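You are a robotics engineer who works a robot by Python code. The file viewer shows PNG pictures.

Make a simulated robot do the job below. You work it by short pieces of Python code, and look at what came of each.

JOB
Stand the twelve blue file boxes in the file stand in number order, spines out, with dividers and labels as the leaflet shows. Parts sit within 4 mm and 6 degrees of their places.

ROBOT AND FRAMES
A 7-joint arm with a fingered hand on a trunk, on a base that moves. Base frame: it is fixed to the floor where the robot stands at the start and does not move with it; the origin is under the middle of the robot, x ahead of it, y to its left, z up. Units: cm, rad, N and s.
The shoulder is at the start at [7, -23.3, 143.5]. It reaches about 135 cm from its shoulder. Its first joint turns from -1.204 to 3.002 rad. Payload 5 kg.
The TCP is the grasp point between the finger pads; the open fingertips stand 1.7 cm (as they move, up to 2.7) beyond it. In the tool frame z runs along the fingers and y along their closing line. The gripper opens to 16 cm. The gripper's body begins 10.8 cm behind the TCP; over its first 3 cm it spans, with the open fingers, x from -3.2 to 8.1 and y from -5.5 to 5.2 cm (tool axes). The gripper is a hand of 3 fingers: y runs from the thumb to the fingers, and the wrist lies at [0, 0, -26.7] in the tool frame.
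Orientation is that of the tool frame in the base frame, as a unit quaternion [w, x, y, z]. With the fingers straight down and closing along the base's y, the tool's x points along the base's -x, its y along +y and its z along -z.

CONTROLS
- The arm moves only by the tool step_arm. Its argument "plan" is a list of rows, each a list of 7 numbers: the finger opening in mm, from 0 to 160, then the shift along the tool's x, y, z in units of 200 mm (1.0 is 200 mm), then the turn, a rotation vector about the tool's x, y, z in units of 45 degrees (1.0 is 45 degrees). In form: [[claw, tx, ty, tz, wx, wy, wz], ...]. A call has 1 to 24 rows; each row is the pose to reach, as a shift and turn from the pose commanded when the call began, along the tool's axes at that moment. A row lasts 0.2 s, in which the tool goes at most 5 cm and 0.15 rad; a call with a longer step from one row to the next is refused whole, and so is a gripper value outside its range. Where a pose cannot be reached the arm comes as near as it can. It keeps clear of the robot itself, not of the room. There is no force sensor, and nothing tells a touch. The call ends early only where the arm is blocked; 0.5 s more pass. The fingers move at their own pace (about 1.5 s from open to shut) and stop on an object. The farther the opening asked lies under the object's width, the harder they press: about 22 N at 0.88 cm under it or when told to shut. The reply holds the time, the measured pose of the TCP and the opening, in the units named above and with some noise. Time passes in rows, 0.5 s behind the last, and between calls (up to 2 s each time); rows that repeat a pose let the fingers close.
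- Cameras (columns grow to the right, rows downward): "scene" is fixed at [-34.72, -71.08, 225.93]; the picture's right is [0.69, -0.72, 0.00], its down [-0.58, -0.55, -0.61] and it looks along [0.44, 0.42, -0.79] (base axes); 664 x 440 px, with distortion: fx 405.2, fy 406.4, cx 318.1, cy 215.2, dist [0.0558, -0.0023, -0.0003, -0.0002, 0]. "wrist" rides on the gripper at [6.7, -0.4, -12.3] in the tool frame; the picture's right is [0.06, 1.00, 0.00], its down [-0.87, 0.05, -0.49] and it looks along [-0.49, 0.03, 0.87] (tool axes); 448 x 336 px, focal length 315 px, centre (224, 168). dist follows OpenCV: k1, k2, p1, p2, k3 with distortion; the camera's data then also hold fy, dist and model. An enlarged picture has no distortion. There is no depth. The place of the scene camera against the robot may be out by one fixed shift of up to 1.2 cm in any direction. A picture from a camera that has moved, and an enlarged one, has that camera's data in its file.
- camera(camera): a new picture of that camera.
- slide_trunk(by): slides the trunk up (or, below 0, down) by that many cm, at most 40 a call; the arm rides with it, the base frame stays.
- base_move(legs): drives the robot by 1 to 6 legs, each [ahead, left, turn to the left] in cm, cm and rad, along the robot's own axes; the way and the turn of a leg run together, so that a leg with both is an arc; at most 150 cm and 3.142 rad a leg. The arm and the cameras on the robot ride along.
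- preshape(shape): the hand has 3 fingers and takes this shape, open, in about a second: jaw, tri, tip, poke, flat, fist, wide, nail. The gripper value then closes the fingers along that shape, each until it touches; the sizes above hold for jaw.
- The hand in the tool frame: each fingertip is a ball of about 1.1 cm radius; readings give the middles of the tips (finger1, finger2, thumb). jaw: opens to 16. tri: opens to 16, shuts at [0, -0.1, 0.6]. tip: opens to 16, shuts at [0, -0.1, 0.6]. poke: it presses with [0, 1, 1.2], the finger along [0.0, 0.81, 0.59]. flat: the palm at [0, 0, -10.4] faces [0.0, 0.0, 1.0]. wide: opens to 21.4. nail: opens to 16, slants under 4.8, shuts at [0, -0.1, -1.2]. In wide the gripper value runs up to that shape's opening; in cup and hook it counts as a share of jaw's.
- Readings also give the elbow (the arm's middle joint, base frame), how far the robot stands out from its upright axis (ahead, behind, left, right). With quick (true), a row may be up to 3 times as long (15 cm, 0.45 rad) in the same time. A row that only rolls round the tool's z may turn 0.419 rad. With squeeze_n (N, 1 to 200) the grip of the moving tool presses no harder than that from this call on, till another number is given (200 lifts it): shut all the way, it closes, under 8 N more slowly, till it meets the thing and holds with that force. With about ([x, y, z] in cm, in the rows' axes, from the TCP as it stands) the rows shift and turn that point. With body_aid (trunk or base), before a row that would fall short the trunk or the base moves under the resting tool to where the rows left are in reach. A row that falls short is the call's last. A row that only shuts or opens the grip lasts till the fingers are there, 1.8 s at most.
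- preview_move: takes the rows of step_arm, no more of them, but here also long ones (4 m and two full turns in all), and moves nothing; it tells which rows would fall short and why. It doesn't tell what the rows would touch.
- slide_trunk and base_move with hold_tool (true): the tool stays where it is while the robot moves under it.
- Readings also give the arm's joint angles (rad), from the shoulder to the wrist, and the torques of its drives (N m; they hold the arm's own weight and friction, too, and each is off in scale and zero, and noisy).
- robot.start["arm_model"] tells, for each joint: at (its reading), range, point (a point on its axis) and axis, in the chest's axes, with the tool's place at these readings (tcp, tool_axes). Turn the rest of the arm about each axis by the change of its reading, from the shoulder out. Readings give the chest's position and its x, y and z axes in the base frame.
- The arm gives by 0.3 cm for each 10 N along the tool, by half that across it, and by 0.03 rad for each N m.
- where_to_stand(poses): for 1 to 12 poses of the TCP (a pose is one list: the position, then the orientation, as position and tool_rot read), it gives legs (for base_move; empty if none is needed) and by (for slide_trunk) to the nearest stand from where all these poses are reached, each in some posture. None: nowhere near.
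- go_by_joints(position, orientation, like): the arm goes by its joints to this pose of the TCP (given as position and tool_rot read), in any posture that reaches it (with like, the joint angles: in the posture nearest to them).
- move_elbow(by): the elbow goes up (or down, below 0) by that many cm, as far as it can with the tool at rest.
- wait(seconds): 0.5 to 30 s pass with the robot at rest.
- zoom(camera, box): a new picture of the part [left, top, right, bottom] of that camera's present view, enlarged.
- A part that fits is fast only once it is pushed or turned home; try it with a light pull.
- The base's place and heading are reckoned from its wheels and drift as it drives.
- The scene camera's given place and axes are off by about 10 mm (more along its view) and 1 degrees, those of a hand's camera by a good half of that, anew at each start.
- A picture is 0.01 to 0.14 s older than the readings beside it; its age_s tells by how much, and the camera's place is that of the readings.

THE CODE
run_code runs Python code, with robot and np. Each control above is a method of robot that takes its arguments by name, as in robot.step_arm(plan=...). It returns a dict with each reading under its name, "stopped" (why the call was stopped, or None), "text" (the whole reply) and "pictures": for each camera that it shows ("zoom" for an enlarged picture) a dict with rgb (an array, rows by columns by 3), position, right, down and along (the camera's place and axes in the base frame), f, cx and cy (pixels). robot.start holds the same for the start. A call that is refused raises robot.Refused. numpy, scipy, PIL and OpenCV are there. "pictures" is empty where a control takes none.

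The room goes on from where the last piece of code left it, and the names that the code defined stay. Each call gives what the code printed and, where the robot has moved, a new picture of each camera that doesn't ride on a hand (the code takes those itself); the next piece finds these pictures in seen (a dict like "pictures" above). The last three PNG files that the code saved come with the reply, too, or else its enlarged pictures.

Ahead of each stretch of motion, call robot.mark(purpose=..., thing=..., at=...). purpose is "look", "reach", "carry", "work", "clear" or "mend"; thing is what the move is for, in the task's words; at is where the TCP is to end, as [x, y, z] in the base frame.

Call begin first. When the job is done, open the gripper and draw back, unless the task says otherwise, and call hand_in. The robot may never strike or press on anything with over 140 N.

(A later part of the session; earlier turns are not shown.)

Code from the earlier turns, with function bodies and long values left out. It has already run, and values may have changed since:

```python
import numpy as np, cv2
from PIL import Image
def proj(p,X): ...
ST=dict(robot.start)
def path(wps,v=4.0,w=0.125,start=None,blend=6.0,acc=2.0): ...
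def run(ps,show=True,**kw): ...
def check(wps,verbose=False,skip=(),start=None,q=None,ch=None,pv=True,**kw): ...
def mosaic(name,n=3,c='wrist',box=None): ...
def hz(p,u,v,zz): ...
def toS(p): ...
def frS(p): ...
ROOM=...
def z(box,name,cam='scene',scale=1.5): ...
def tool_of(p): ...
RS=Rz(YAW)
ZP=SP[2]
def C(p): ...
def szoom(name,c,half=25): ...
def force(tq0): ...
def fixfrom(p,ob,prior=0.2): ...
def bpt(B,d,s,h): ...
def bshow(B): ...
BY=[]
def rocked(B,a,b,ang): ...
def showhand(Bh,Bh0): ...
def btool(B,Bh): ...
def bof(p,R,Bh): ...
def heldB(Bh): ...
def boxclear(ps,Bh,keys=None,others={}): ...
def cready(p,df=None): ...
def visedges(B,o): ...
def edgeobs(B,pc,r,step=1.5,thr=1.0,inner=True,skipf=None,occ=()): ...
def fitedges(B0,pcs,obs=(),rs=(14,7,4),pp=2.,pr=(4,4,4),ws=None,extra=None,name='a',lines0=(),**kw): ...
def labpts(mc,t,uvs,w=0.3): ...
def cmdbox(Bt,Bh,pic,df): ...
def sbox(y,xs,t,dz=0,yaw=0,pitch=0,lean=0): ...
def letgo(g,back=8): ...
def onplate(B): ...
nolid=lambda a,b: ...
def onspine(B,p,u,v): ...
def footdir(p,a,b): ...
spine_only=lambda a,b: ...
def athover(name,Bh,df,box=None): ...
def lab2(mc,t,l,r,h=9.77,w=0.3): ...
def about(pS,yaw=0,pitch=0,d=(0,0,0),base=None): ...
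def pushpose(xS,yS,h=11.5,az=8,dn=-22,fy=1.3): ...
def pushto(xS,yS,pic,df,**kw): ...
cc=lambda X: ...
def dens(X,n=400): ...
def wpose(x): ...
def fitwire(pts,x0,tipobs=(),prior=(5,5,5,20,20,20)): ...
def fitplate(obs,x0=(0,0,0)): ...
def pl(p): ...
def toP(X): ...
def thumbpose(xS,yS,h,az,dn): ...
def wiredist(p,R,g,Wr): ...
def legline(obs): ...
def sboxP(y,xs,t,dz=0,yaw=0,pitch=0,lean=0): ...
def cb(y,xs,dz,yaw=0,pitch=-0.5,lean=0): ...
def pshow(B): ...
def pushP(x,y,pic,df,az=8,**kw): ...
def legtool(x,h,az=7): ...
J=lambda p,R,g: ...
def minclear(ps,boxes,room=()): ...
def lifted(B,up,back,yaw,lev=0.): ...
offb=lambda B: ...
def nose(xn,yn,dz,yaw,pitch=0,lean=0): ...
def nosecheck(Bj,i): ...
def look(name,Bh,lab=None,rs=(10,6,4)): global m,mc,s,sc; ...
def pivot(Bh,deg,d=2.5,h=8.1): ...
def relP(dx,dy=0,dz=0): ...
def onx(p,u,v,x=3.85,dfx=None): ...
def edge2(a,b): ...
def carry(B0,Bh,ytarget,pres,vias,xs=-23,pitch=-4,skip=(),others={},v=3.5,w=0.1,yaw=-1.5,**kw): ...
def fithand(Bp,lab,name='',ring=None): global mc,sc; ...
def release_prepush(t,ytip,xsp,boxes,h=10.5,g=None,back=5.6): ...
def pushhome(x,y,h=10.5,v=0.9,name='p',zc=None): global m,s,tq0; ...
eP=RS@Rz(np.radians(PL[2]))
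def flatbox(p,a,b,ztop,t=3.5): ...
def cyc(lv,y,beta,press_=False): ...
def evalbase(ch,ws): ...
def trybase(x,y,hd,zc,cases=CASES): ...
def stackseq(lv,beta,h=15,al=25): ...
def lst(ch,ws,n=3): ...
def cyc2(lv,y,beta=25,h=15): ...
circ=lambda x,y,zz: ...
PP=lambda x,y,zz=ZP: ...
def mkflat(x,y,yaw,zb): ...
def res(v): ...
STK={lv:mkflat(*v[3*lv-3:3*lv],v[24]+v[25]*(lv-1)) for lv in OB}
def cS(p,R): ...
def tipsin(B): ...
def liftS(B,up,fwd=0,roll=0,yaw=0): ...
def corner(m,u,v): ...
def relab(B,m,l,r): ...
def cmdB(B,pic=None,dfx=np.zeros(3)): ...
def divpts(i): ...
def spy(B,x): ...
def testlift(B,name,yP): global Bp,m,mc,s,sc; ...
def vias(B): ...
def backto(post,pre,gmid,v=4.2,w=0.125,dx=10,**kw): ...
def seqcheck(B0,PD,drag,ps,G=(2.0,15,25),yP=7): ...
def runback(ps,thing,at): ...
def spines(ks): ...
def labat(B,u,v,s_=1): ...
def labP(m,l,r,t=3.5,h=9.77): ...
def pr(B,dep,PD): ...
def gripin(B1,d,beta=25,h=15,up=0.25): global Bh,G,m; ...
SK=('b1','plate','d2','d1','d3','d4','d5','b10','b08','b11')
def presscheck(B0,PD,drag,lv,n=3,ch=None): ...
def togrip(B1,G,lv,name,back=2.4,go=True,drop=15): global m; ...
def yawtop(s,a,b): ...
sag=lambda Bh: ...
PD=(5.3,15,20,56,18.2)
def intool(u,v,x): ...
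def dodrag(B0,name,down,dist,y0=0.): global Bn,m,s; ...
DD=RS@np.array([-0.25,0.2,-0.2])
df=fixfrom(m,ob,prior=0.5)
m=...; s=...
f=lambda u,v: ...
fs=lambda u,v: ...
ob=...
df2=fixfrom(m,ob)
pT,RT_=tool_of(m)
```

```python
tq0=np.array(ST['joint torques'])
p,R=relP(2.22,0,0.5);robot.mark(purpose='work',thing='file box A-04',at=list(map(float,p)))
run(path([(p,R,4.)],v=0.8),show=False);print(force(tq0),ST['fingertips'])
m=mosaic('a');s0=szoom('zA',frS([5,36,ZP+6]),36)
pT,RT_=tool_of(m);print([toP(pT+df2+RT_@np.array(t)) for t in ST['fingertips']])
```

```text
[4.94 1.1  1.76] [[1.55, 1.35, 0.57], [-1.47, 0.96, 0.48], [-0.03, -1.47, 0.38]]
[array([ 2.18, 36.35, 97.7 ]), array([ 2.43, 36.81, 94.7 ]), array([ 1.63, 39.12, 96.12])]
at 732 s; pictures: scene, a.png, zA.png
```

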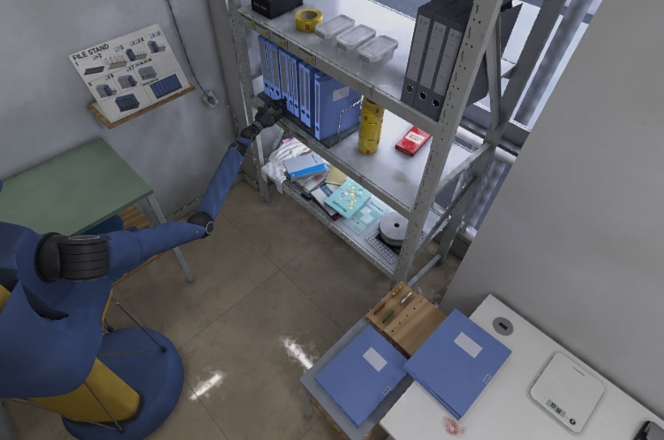

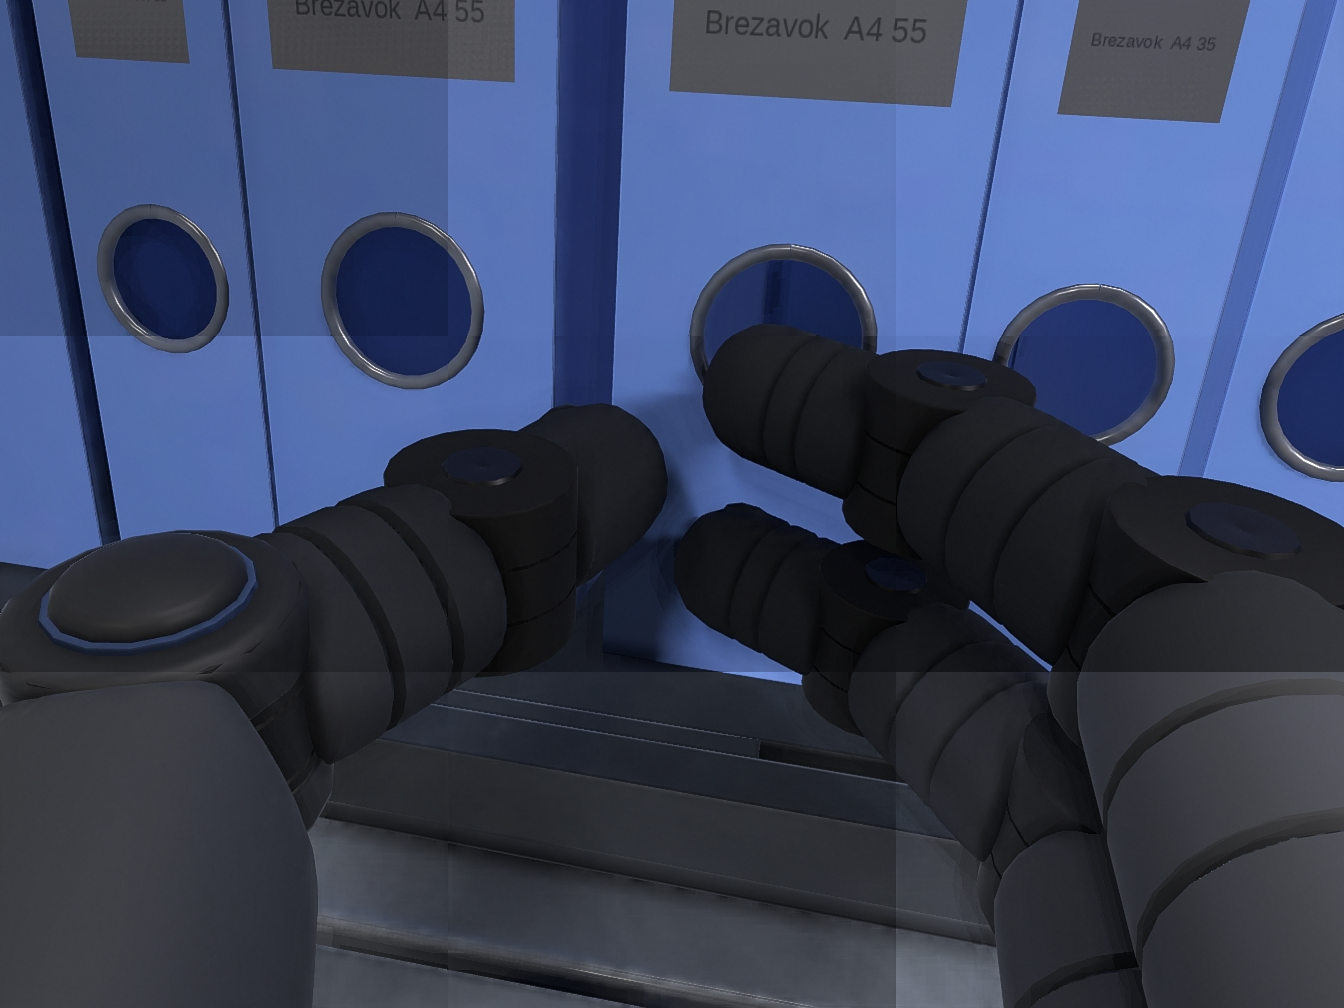

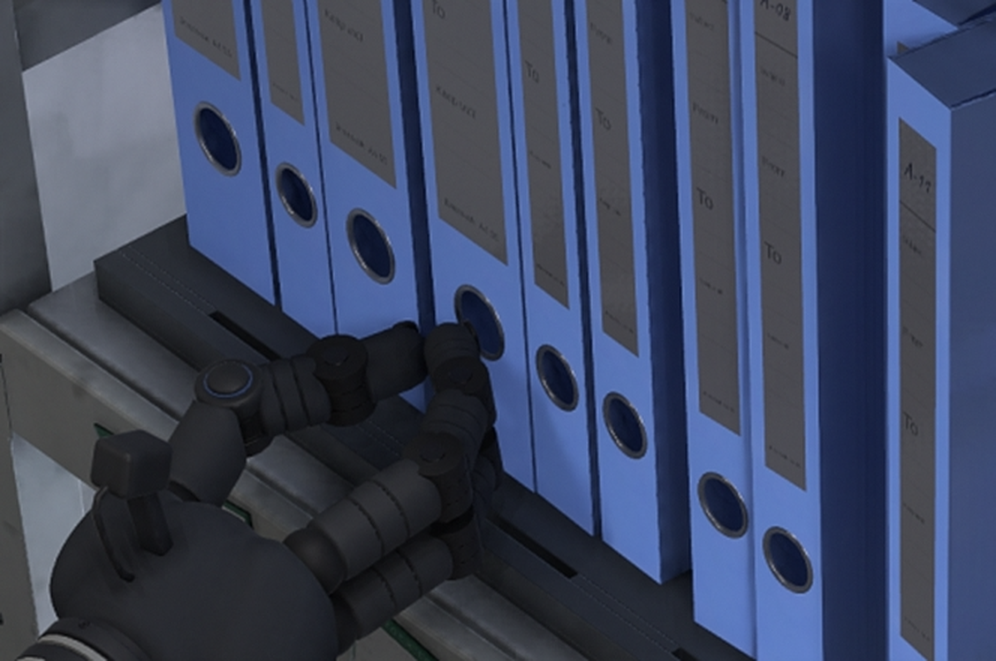

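```python
p,R=relP(0,-0.65,0);robot.mark(purpose='work',thing='file box A-04',at=list(map(float,p)))
run(path([(p,R,4.)],v=0.3),show=False);print(force(tq0),ST['fingertips'])
m=mosaic('a');s=szoom('zA',frS([5,36,ZP+6]),36)
pT,RT_=tool_of(m);print([toP(pT+df2+RT_@np.array(t)) for t in ST['fingertips']])
def rowP(s,h=7.5,x=3.55,y0=57,y1=0,name='r',hs=(0.3,9.3)):
    """front view of the spines, unwarped from the scene camera; 20 px per cm"""
    ys=np.arange(y0,y1,-0.05);zs=np.arange(h+4,-2,-0.05)
    X=np.array([PP(x,ys[0],ZP)])+(ys-ys[0])[None,:,None]*eP[:,1]+zs[:,None,None]*np.array([0,0,1.])
    uv=proj(C(s),X.reshape(-1,3)).reshape(len(zs),len(ys),2).astype(np.float32)
    im=cv2.remap(np.ascontiguousarray(s['rgb']),uv[...,0],uv[...,1],cv2.INTER_CUBIC)
    for k,y in enumerate(BY):
        t=5.5 if k in(0,2,3) else 3.5
        for e in(-1,1):
            u=int(round((y0-y-e*t/2)*20));cv2.line(im,(u,im.shape[0]-75),(u,im.shape[0]-45),(255,0,0) if e>0 else(255,255,0),1)
    return im
Image.fromarray(np.vstack([rowP(s0,y0=57,y1=14),rowP(s,y0=57,y1=14)])).resize((1290,810),Image.BICUBIC).save('r.png')
```

```text
[ 4.45 -2.4   2.18] [[1.55, 1.35, 0.57], [-1.5, 1.01, 0.62], [-0.03, -1.47, 0.38]]
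[array([ 2.08, 35.94, 97.83]), array([ 2.45, 36.38, 94.81]), array([ 1.5 , 38.7 , 96.25])]
at 734 s; pictures: scene, a.png, zA.png, r.png
```

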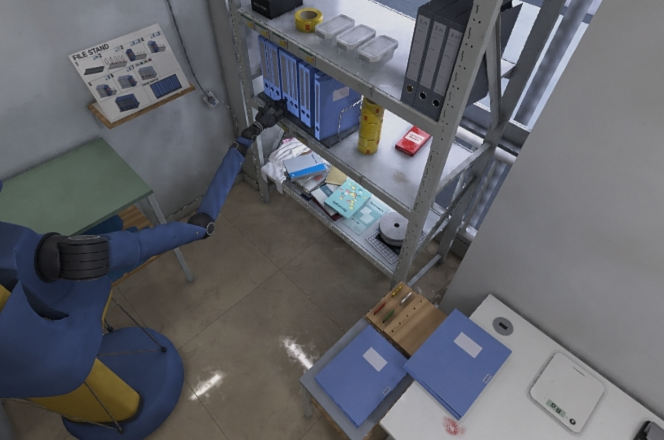

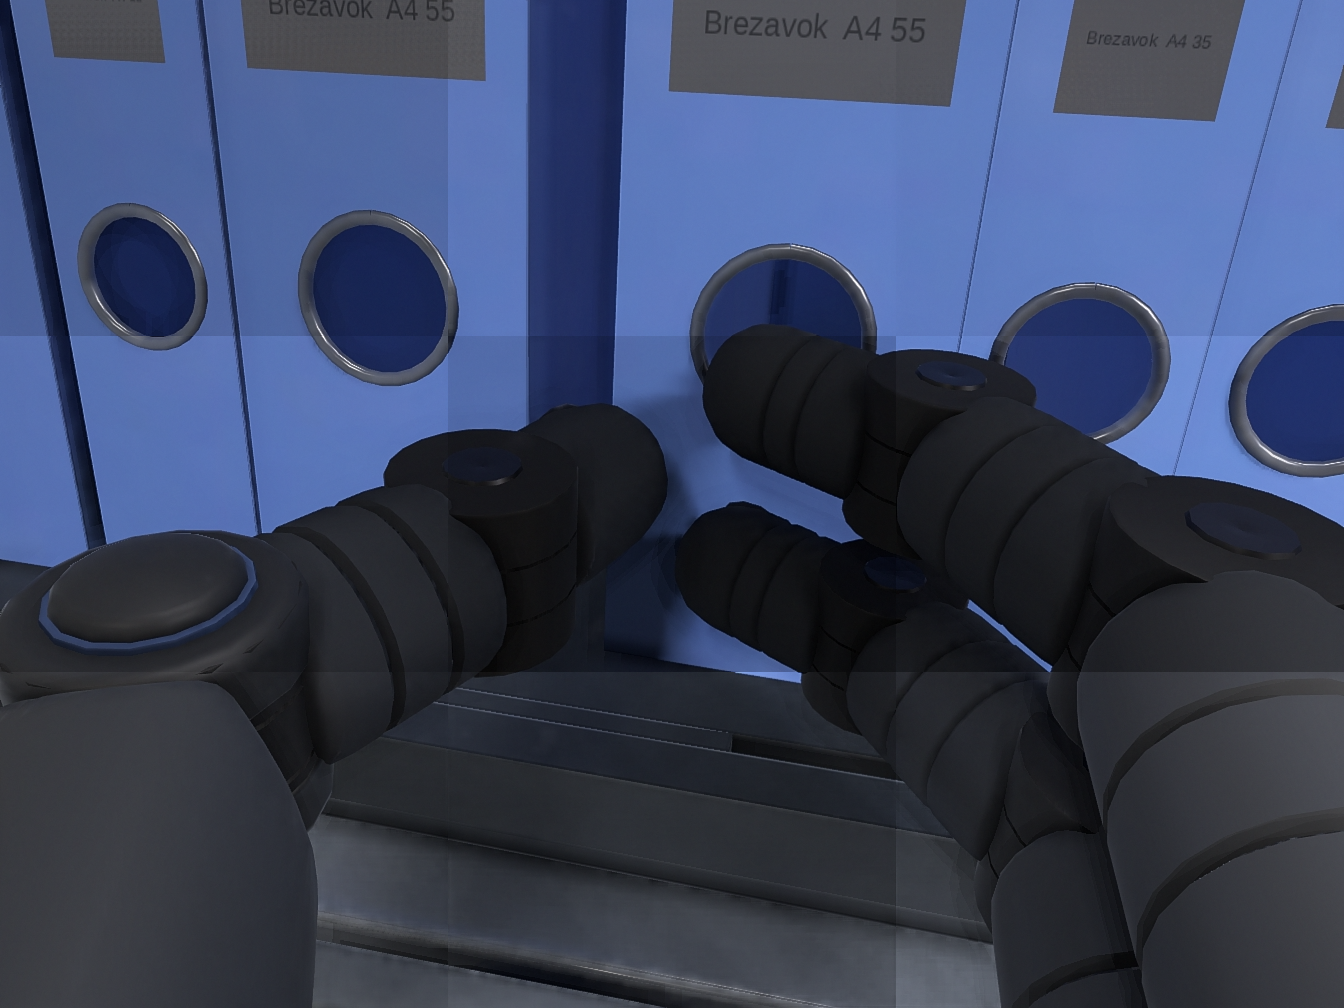

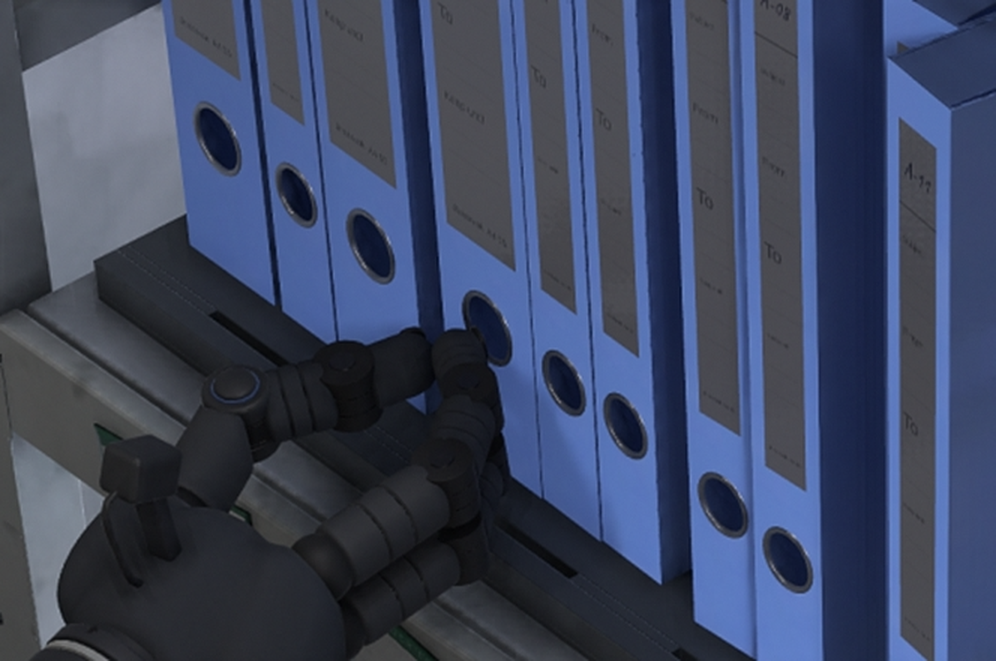

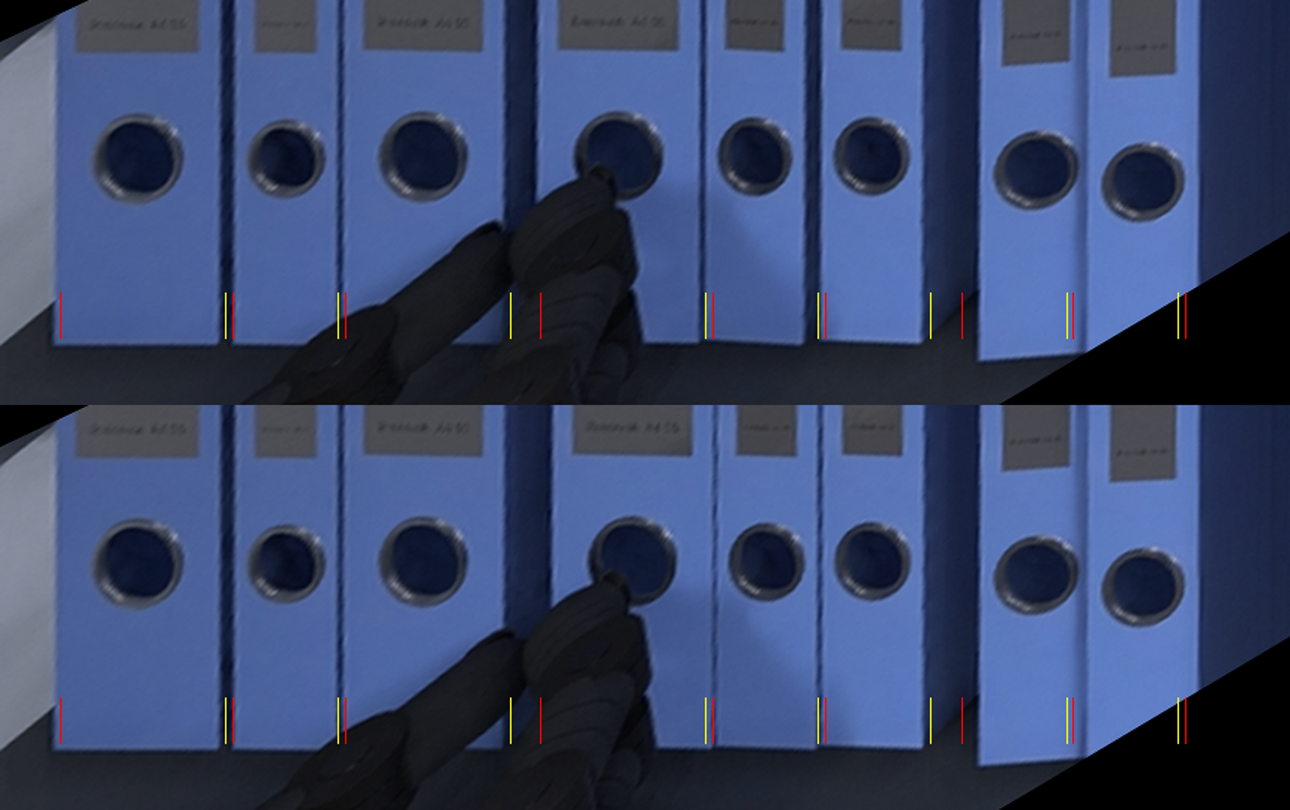

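```python
df=df2.copy()
BX={3:sboxP(43.,3.6,5.5),4:sboxP(36.,3.6,5.5),5:sboxP(31.5,3.6,3.5),6:sboxP(28.,3.6,3.5),7:sboxP(22.07,3.1,3.5,yaw=3.3),8:sboxP(18.2,2.7,3.5),10:sboxP(11.1,3.1,3.5),11:sboxP(7.9,0.2,3.5,yaw=-5)}
LOW=dict(h=2.8,dn=-8,az=12)
wa=relP(-1.3,0,0);wb=pushP(1.8,22.0,m,df,**LOW);wc=pushP(3.0,22.0,m,df,**LOW)
ps,qe,ok=check([wa+(4,),wb+(4,),wc+(4,)],v=2.2,w=0.07,blend=0.5,skip=SK)
c=minclear([(p+df,R,g_) for p,R,g_ in ps[1:-1]],BX,('mid','plate'))
robot.mark(purpose='reach',thing='file box A-07',at=list(map(float,wc[0])))
for p,R,g_ in ps:print(toP(p+df+R@np.array([-1.5,1.2,0.6])))
```

```text
rows 10 min self 13.2 margin 0.78 err 0.000 clr 9 mid 14 qend [ 0.61  0.49  0.24  1.22  0.16 -0.26  1.76]
every row is in reach
{3: (2.7, 0, 16), 4: (1.0, 0, 8), 5: (1.1, 1, 8), 6: (1.2, 3, 8), 7: (0.2, 7, 8), 8: (0.6, 7, 9), 10: (5.7, 7, 11), 11: (6.7, 7, 12), 'mid': (1.8, 0, 12), 'plate': (0.9, 0, 11)}
[ 2.29 36.14 94.6 ]
[ 1.47 35.44 94.6 ]
[ 1.41 33.34 94.6 ]
[ 1.34 31.24 94.59]
[ 1.28 29.14 94.59]
[ 1.21 27.04 94.59]
[ 1.15 24.93 94.58]
[ 1.08 22.84 94.58]
[ 1.75 22.03 94.58]
[ 2.25 22.03 94.58]
at 734 s; pictures: scene
```

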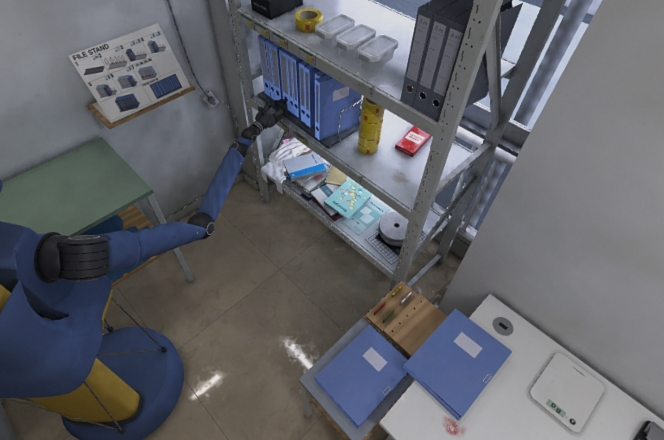

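```python
wb=pushP(2.0,22.0,m,df,**LOW)
ps,qe,ok=check([relP(-1.3,0,0)+(4,),wb+(4,)],v=2.4,w=0.07,blend=0.4,skip=SK)
if ok:
    run(ps);m=mosaic('a');s=szoom('zA',frS([5,20,ZP+6]),36)
    pT,RT_=tool_of(m);print([toP(pT+df+RT_@np.array(t)) for t in ST['fingertips']])
```

```text
rows 9 min self 13.3 margin 0.78 err 0.000 clr 9 mid 14 qend [ 0.59  0.49  0.24  1.25  0.17 -0.28  1.76]
every row is in reach
t 736.1 pos [82.18 45.98 96.02] err [ 0.   -0.32  0.  ] [-0.2   0.26  0.33] open 0.37 elbow [8.17, 29.94, 75.76] q [ 0.58  0.49  0.24  1.28  0.16 -0.29  1.75]
[array([ 0.6 , 21.47, 97.68]), array([ 1.13, 21.62, 94.66]), array([ 0.04, 24.23, 96.09])]
at 736 s; pictures: scene, a.png, zA.png
```

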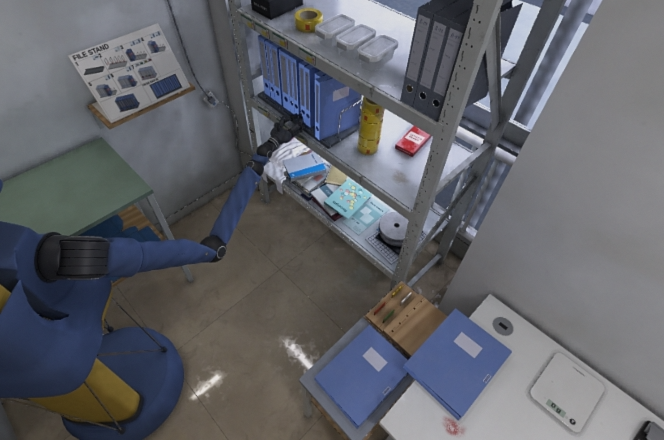

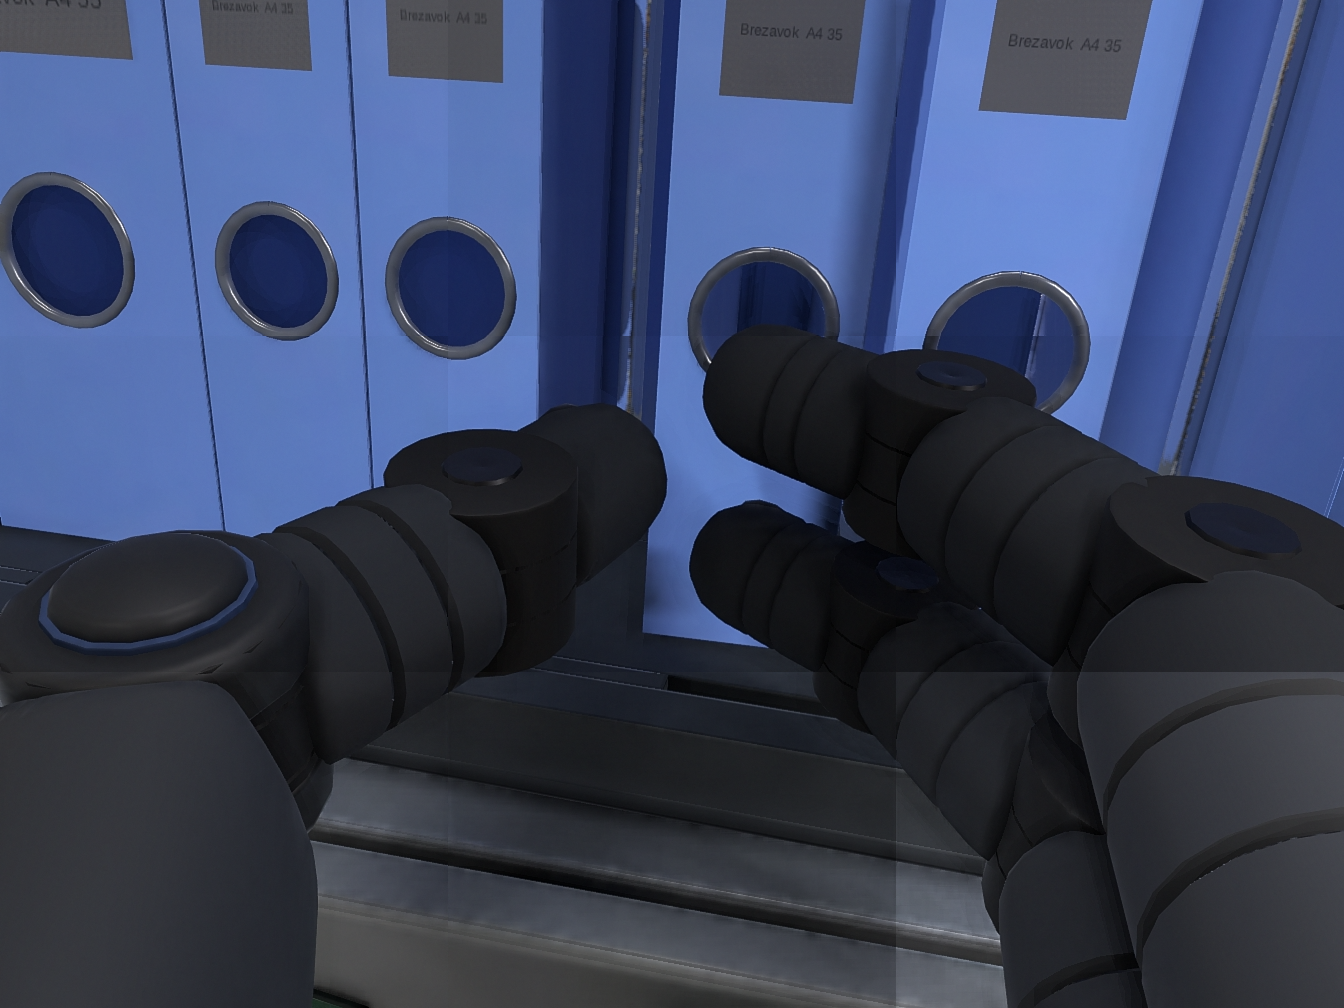

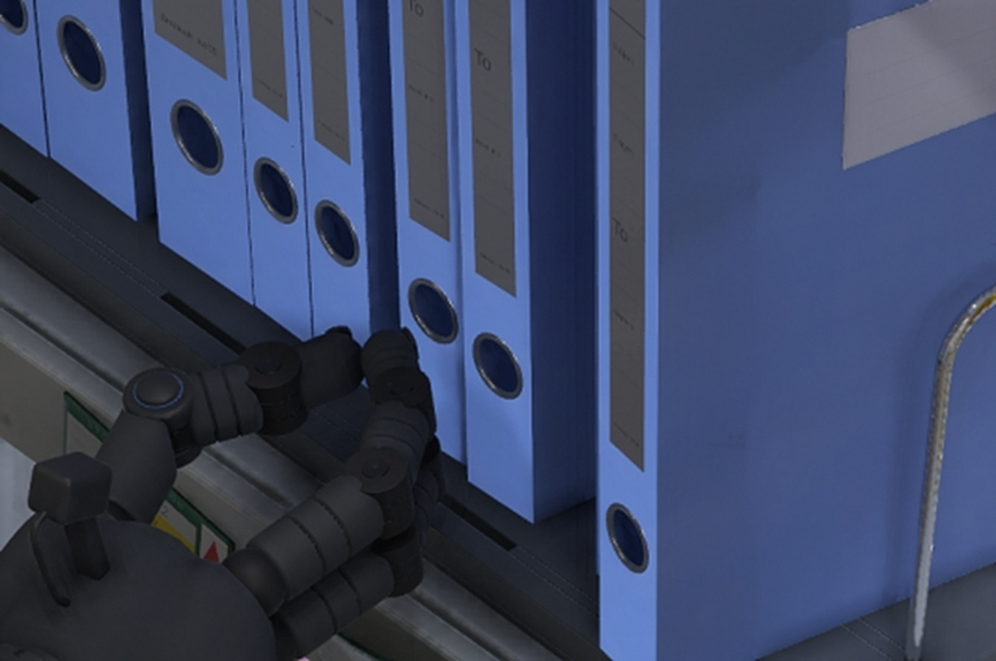

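```python
print(labP(m,(720,95),(852,103)),labP(m,(979,110),(1126,119)),labP(m,(389,75),(502,82)))
tq0=np.array(ST['joint torques'])
w=[relP(0.9,0.1,0)+(4,),relP(1.6,0.7,0)+(4,),relP(1.62,1.5,0)+(4,)]
robot.mark(purpose='work',thing='file box A-07',at=list(map(float,w[-1][0])))
run(path(w,v=0.5,blend=0.2),show=False);print(force(tq0),ST['fingertips'])
m=mosaic('a');s=szoom('zA',frS([5,20,ZP+6]),36)
pT,RT_=tool_of(m);print([toP(pT+df+RT_@np.array(t)) for t in ST['fingertips']])
Image.fromarray(rowP(s,y0=42,y1=0)).resize((1260,405),Image.BICUBIC).save('r.png')
```

```text
(array([ 3.39, 22.14, -0.04]), array([ 0. , -0.1, -0. ,  0.1, -0.3])) (array([ 3.22, 18.09, -0.02]), array([ 0. , -0.3, -0. ,  0.3, -0.1])) (array([ 4.09, 28.21, -0.06]), array([ 0. , -0.4, -0. ,  0.3, -0.4]))
[3.22 0.01 0.26] [[1.55, 1.35, 0.57], [-1.49, 1.08, 0.49], [-0.03, -1.47, 0.38]]
[array([ 2.19, 23.08, 97.79]), array([ 2.46, 23.41, 94.76]), array([ 1.63, 25.84, 96.2 ])]
at 738 s; pictures: scene, a.png, zA.png, r.png
```

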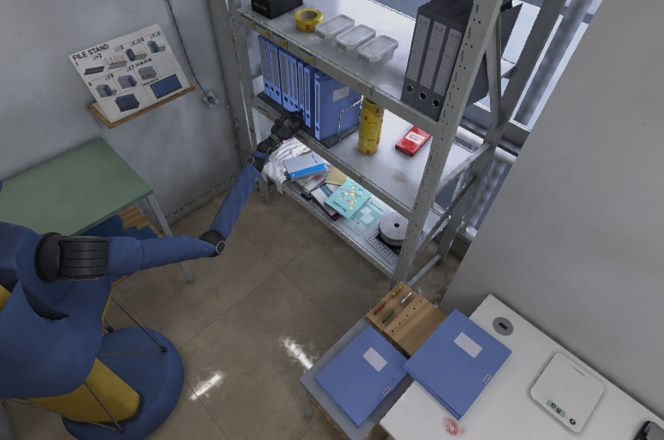

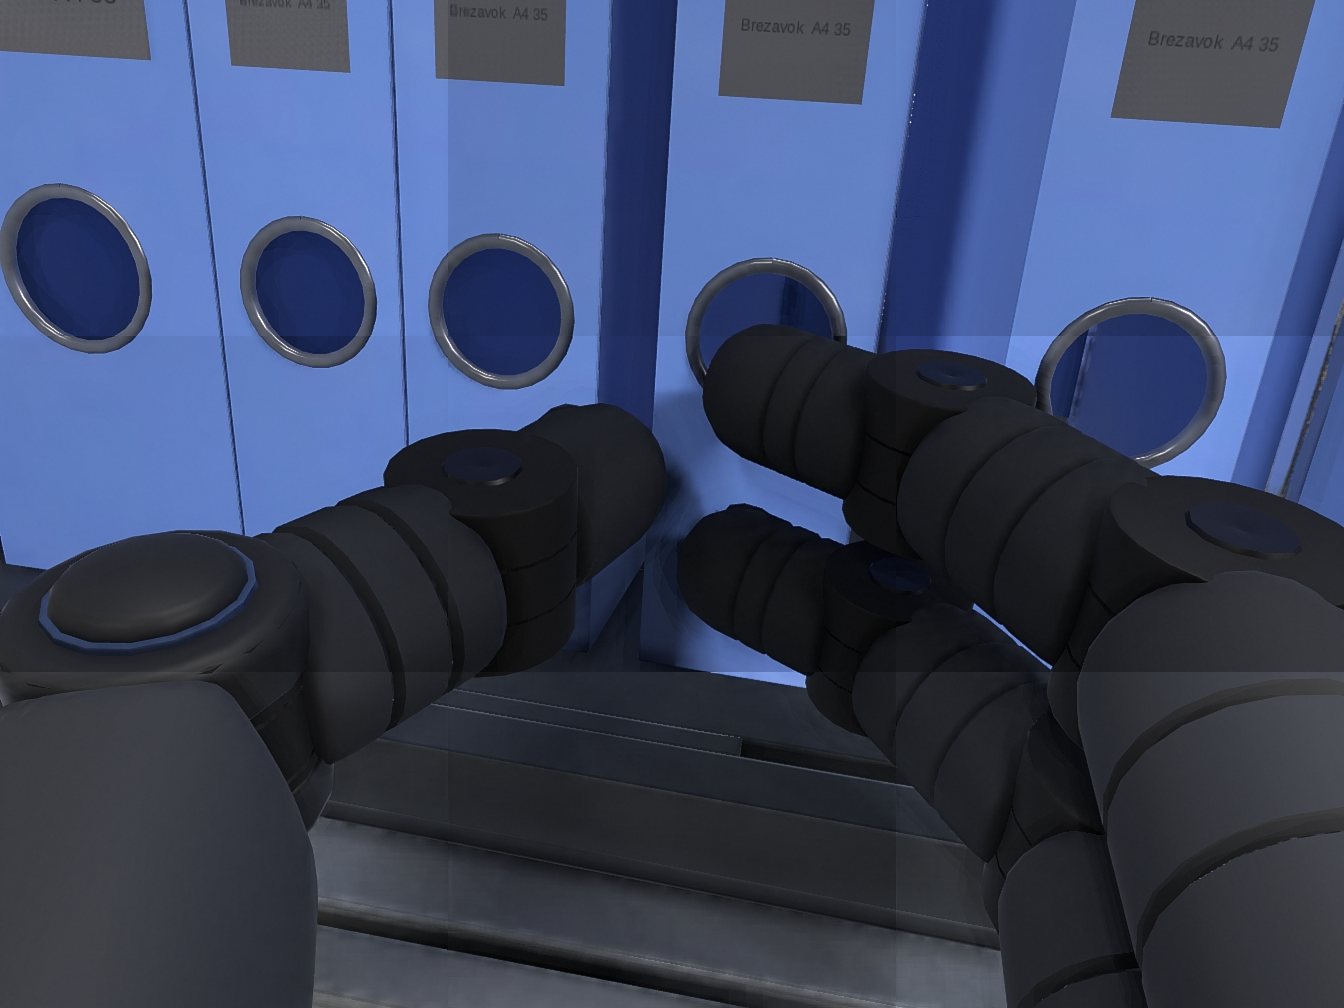

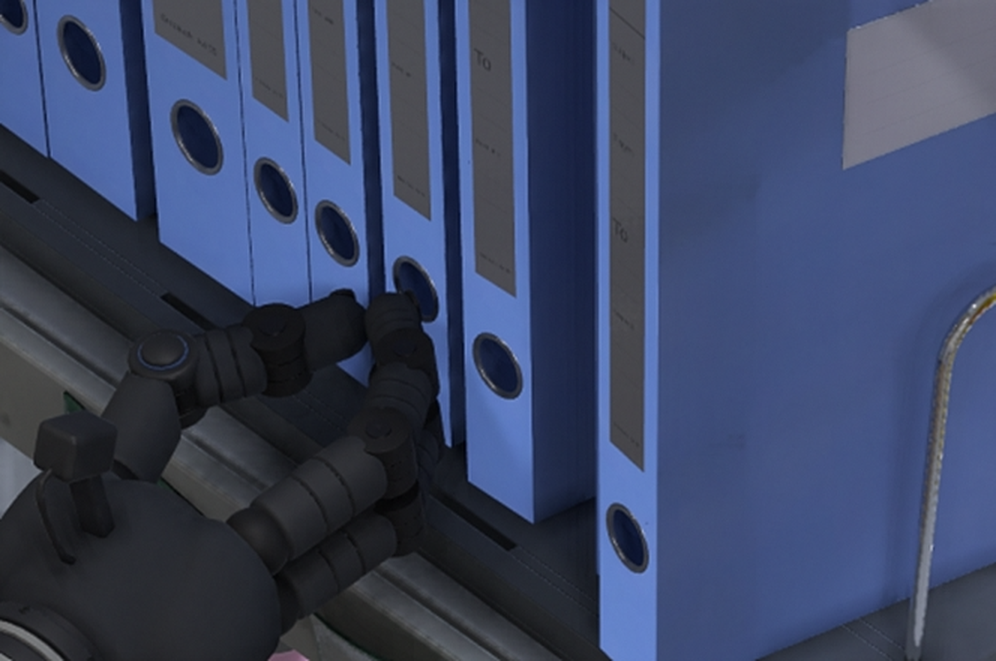

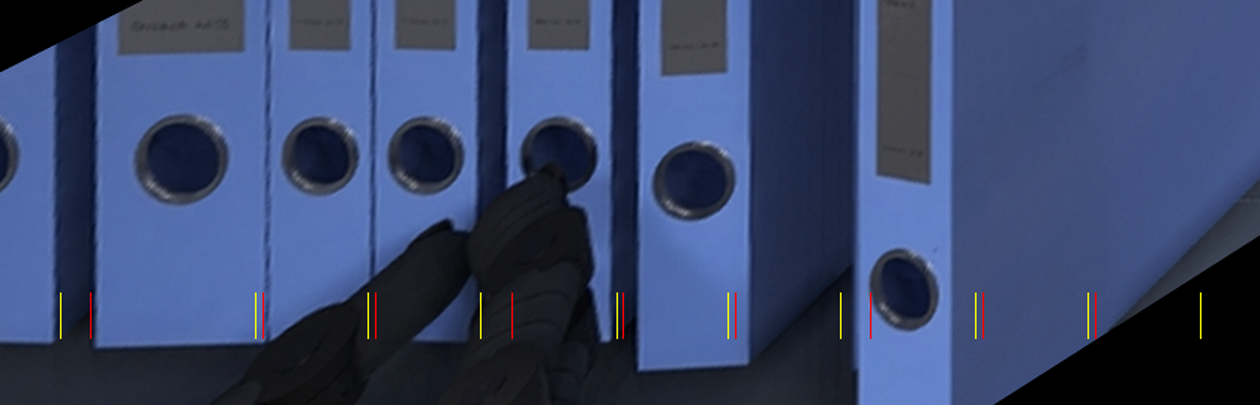

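```python
tq0=np.array(ST['joint torques'])
# present tip (unloaded) is about x 2.73, y 23.25
w=[relP(-1.7,0,0)+(4,),relP(-1.75,-5.35,0)+(4,),relP(-1.0,-5.4,0)+(4,)]
robot.mark(purpose='reach',thing='file box A-08',at=list(map(float,w[-1][0])))
ps,qe,ok=check(w,v=1.8,blend=0.3,skip=SK)
BX[7]=sboxP(23.45,3.6,3.5);BX[8]=sboxP(18.0,2.8,3.5,yaw=1.5)
minclear([(p+df,R,g_) for p,R,g_ in ps[1:-1]],BX,('mid','plate'))
w2=[relP(0.0,-4.55,0)+(4,),relP(0.02,-3.45,0)+(4,)]
ps2=path(w2,v=0.55,blend=0.2,start=ps[-1][:2])
if ok:
    run(ps,show=False);robot.mark(purpose='work',thing='file box A-08',at=list(map(float,w2[-1][0])));run(ps2,show=False)
    print(force(tq0),ST['fingertips'])
    m=mosaic('a');s=szoom('zA',frS([5,20,ZP+6]),36)
    pT,RT_=tool_of(m);print([toP(pT+df+RT_@np.array(t)) for t in ST['fingertips']])
    Image.fromarray(rowP(s,y0=42,y1=0)).resize((1260,405),Image.BICUBIC).save('r.png')
```

```text
rows 7 min self 14.3 margin 0.87 err 0.000 clr 9 mid 14 qend [ 0.56  0.51  0.28  1.26  0.12 -0.27  1.78]
every row is in reach
{3: (12.6, 0, 18), 4: (6.5, 0, 18), 5: (3.8, 0, 16), 6: (1.9, 0, 16), 7: (1.1, 0, 8), 8: (0.2, 4, 8), 10: (2.8, 4, 10), 11: (3.4, 4, 12), 'mid': (1.8, 0, 12), 'plate': (1.0, 0, 10)}
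[ 6.38  0.46 -0.71] [[1.55, 1.35, 0.57], [-1.46, 1.13, 0.49], [-0.03, -1.47, 0.38]]
[array([ 2.28, 19.73, 97.87]), array([ 2.57, 20.01, 94.87]), array([ 1.72, 22.49, 96.27])]
at 742 s; pictures: scene, a.png, zA.png, r.png
```

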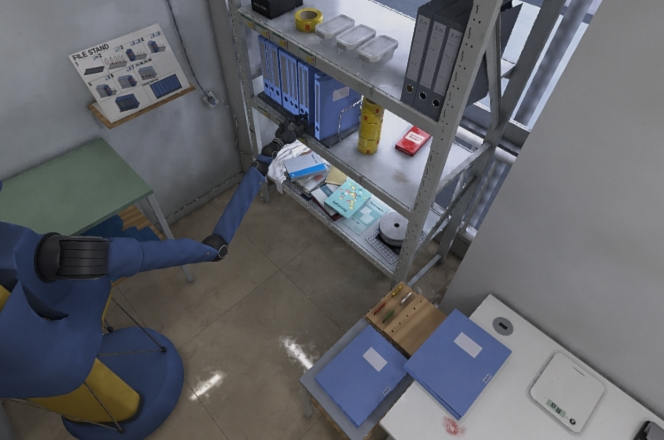

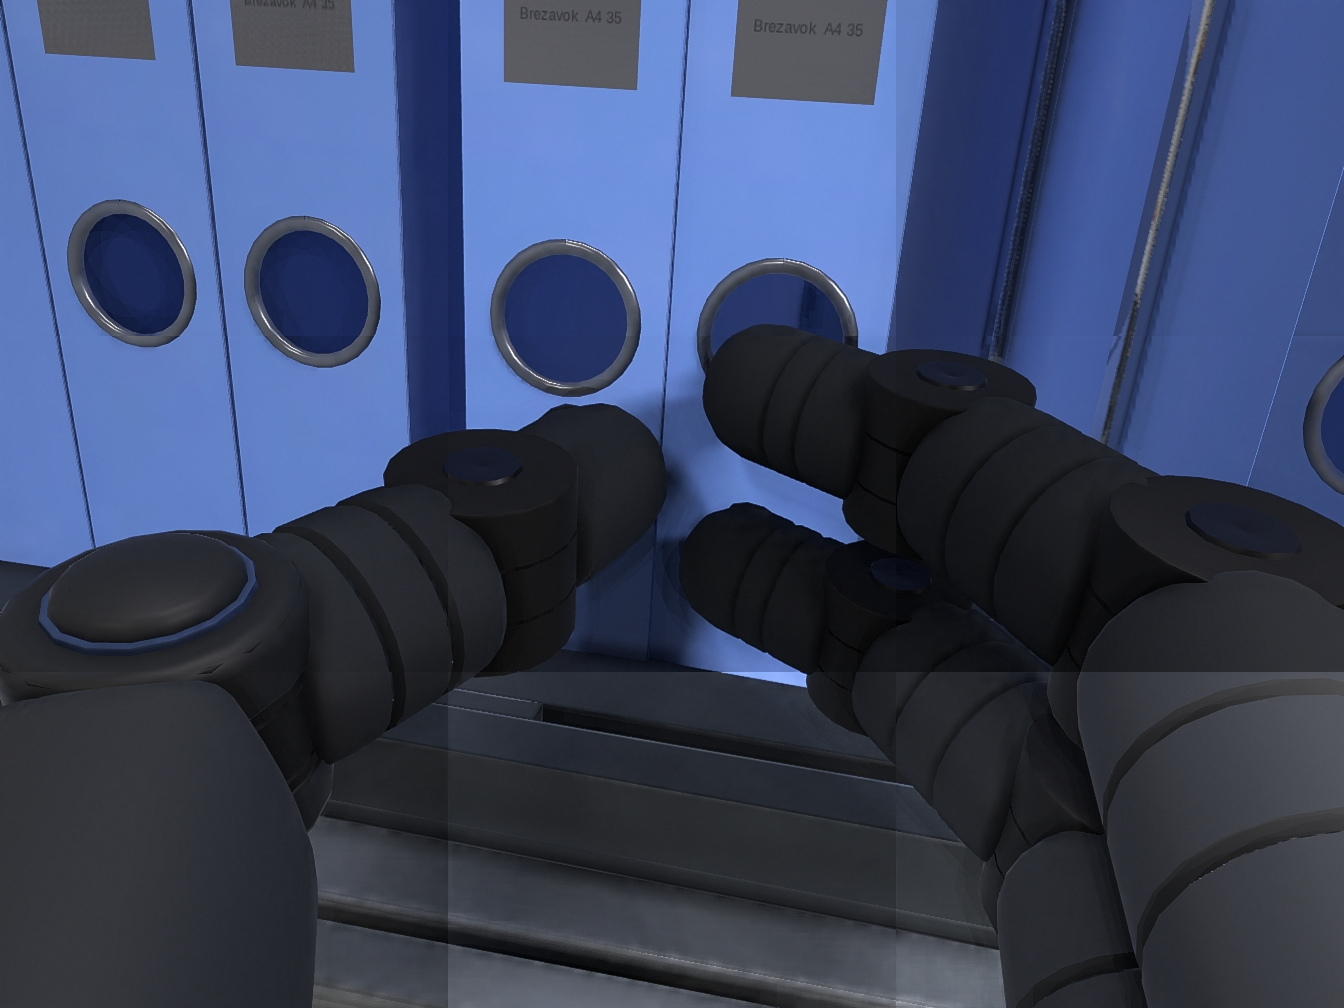

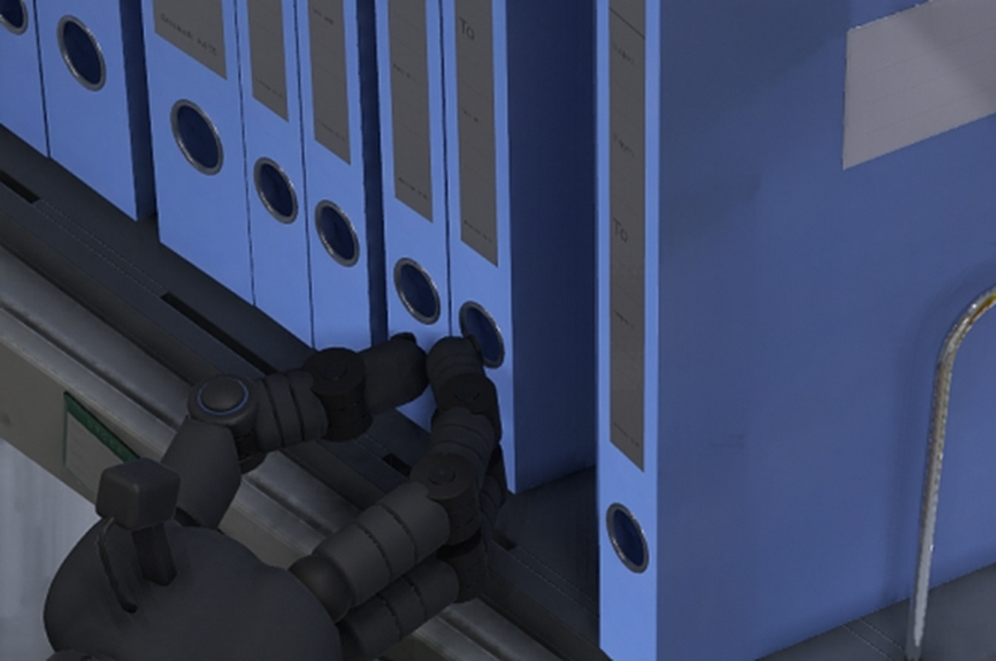

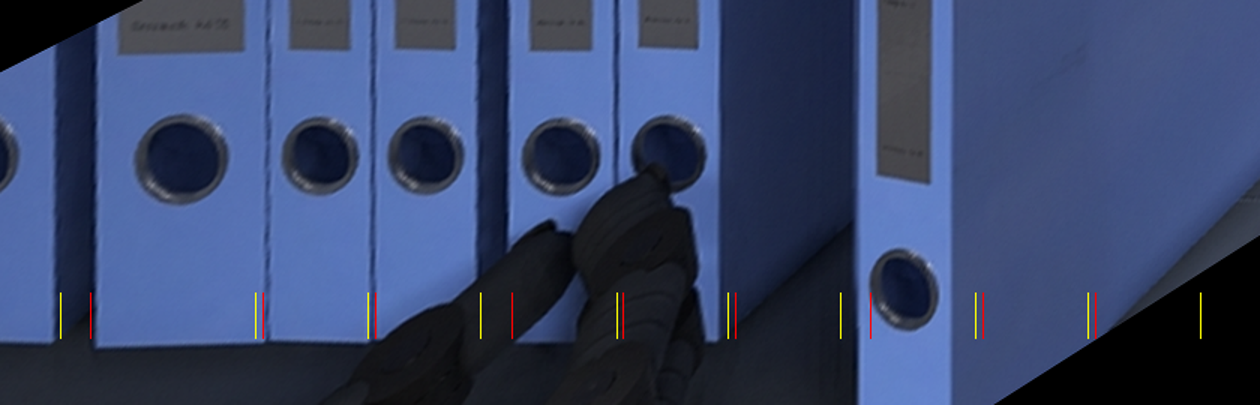

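```python
print(PD,DD,STK[1]);bshow(STK[1]);print(ROOM)
sB=z([285,270,535,435],'zB',scale=2)
```

```text
(5.3, 15, 20, 56, 18.2) [-0.23  0.22 -0.2 ] (array([  1.24, -37.16,  57.74]), array([[-0.1 ,  0.  ,  0.99],
       [-0.99, -0.  , -0.1 ],
       [ 0.  , -1.  ,  0.  ]]), 3.5)
  flat: spine corner (cover) [-72.47 -66.42  59.49] open corner [-72.92 -90.07  59.49] centre [-56.7  -78.55  57.74] yaw -1.1 rise d/h 0.0 0.0
{'upper': ([-2, -58, 132], [45, 66, 200]), 'mid': ([-2.2, -58, 83], [45, 66, 90.5]), 'low': ([-2, -58, 0], [45, 66, 38]), 'postR': ([-3, -58, 0], [4, -50, 200]), 'postL': ([-2.3, 59.5, 0], [2, 66, 200]), 'stool': ([-78, -95, 0], [-11, -61.6, 55.95]), 'stack': ([-73.2, -91, 0], [-40.4, -66.3, 59.6]), 'desk': ([-70, -200, 0], [0, -95.4, 73.1]), 'wall': ([0.5, -200, 0], [30, -78, 250]), 'green': ([-200, 42.5, 0], [-72.5, 110, 82]), 'ledge': ([-85, 75, 85], [-15, 110, 140]), 'tape': ([9, -19, 90], [20, -7, 122]), 'd2': ([np.float64(8.411179463297323), np.float64(38.48721222225891), 92], [np.float64(24.405182468427054), np.float64(39.92523947243973), 108]), 'd3': ([np.float64(8.02790561938911), np.float64(24.492459592770395), 92], [np.float64(24.02190862451884), np.float64(25.930486842951208), 108]), 'd1': ([np.float64(8.849206713478138), np.float64(54.48121522738865), 92], [np.float64(24.84320971860787), np.float64(55.91924247756947), 108]), 'd4': ([np.float64(7.699385181753497), np.float64(12.496957338923092), 92], [np.float64(23.69338818688323), np.float64(13.934984589103907), 108]), 'd5': ([np.float64(7.370864744117886), np.float64(0.5014550850757911), 92], [np.float64(23.36486774924762), np.float64(1.9394823352566062), 108]), 'b1': ([4.2, 26, 92], [29.5, 56, 124.5]), 'plate': ([0.2, -0.5, 90], [30, 57, 92]), 'heap': ([-2, -50, 0], [45, 60, 51]), 'b10': ([2.9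, 5, 92], [27, 13.2, 124.2]), 'b08': ([2.9, 13, 92], [27, 26, 124.2]), 'b11': ([0.3, 2, 92], [25, 10, 124.2]), 'holder': ([-39, -94, 55], [-12, -62.2, 61.2]), 'b12': ([-50, -114, 73], [-17, -89.3, 77.5])}
at 742 s; pictures: zB.png
```

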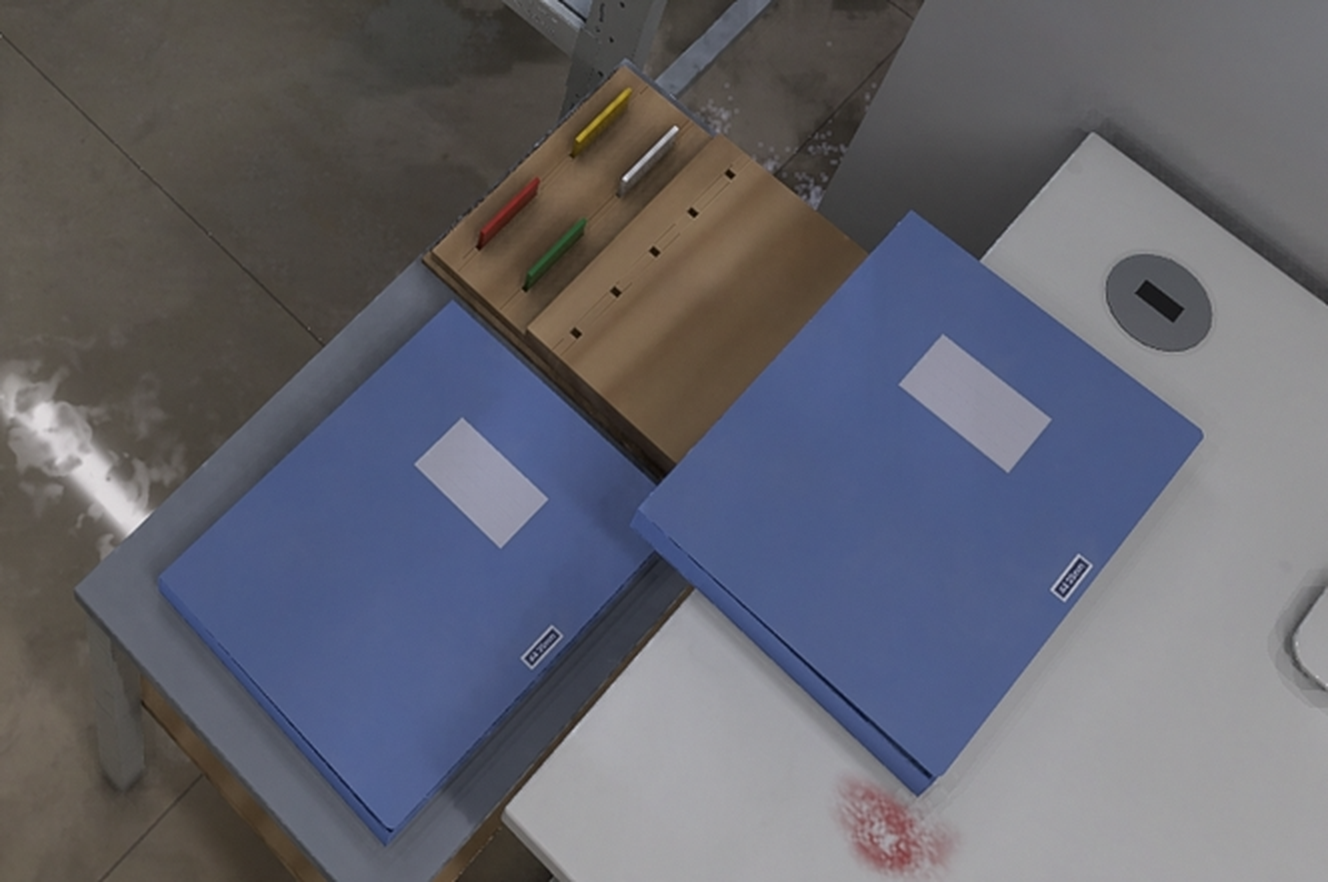

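```python
B0=STK[1]
sc=cready(sB,-RS@np.array([0,-0.15,0]))
Bf=fitedges(B0,[sc],rs=(10,6,4),name='b',pr=(2,0.3,3),extra=lambda B:[(toS(bpt(B,4.5,1,15))[2]-toS(bpt(B0,4.5,1,15))[2])*20])
for PDt in[(4.2,15,25,42,18.2),(4.6,15,25,45,18.2),(5.0,15,20,48,18.2),(4.2,15,25,38,18.2)]:
    print(PDt);w=pr(B0,0.9,PDt);X,r=J(w[0]-DD,w[1],w[2]);print(' thumb',toS(X[16]).round(1),'fingers',toS(X[0]).round(1),toS(X[8]).round(1))
    presscheck(B0,PDt,8.7,1,n=1)
```

```text
edges 108 within 2px 100 pts [0.2] sd [0.08 0.07 0.13] [1.19 0.29 0.24]
  flat: spine corner (cover) [-72.49 -66.25  59.42] open corner [-72.91 -89.9   59.73] centre [-56.7  -78.38  57.84] yaw -1.0 rise d/h 0.7 0.1
(4.2, 15, 25, 42, 18.2)
 thumb [-62.5 -59.7  46.2] fingers [-56.2 -70.3  59.7] [-58.9 -71.5  59.7]
{'stool': (0.8, 0, 16), 'holder': (16.1, 0, 0)}
cost 0.8 [ 0.86  0.48  2.14  1.74  0.41 -0.7  -1.28] m 0.28 self 9.6 clr 18.8 err 0.0 end [ 0.72  0.2   2.29  1.62 -0.44  0.   -0.72]
(4.6, 15, 25, 45, 18.2)
 thumb [-62.8 -59.5  46.9] fingers [-56.2 -70.7  59.7] [-58.9 -71.9  59.7]
{'stool': (1.0, 0, 16), 'holder': (16.1, 0, 0)}
cost 0.8 [ 0.82  0.48  2.09  1.73  0.54 -0.74 -1.31] m 0.33 self 8.8 clr 18.5 err 0.0 end [ 0.68  0.18  2.24  1.62 -0.38  0.02 -0.68]
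(5.0, 15, 20, 48, 18.2)
 thumb [-62.  -58.8  47.6] fingers [-56.1 -71.2  59.7] [-59.  -72.2  59.7]
{'stool': (1.7, 0, 16), 'holder': (16.0, 1, 0)}
cost 0.8 [-0.26  0.28  1.28  1.69  0.76 -1.29  0.05] m 0.28 self 9.0 clr 38.9 err 0.0 end [-0.43  0.24  0.77  1.54  1.15 -0.37  0.35]
(4.2, 15, 25, 38, 18.2)
 thumb [-62.1 -60.6  45.4] fingers [-56.2 -70.3  59.7] [-58.9 -71.5  59.7]
{'stool': (-0.1, 0, 16), 'holder': (16.1, 0, 0)}
cost 0.7 [-0.39  0.21  1.21  1.72  0.52 -1.09  0.37] m 0.24 self 8.5 clr 41.9 err 0.0 end [-0.46  0.27  0.73  1.54  1.19 -0.41  0.37]
at 742 s; pictures: b.png
```

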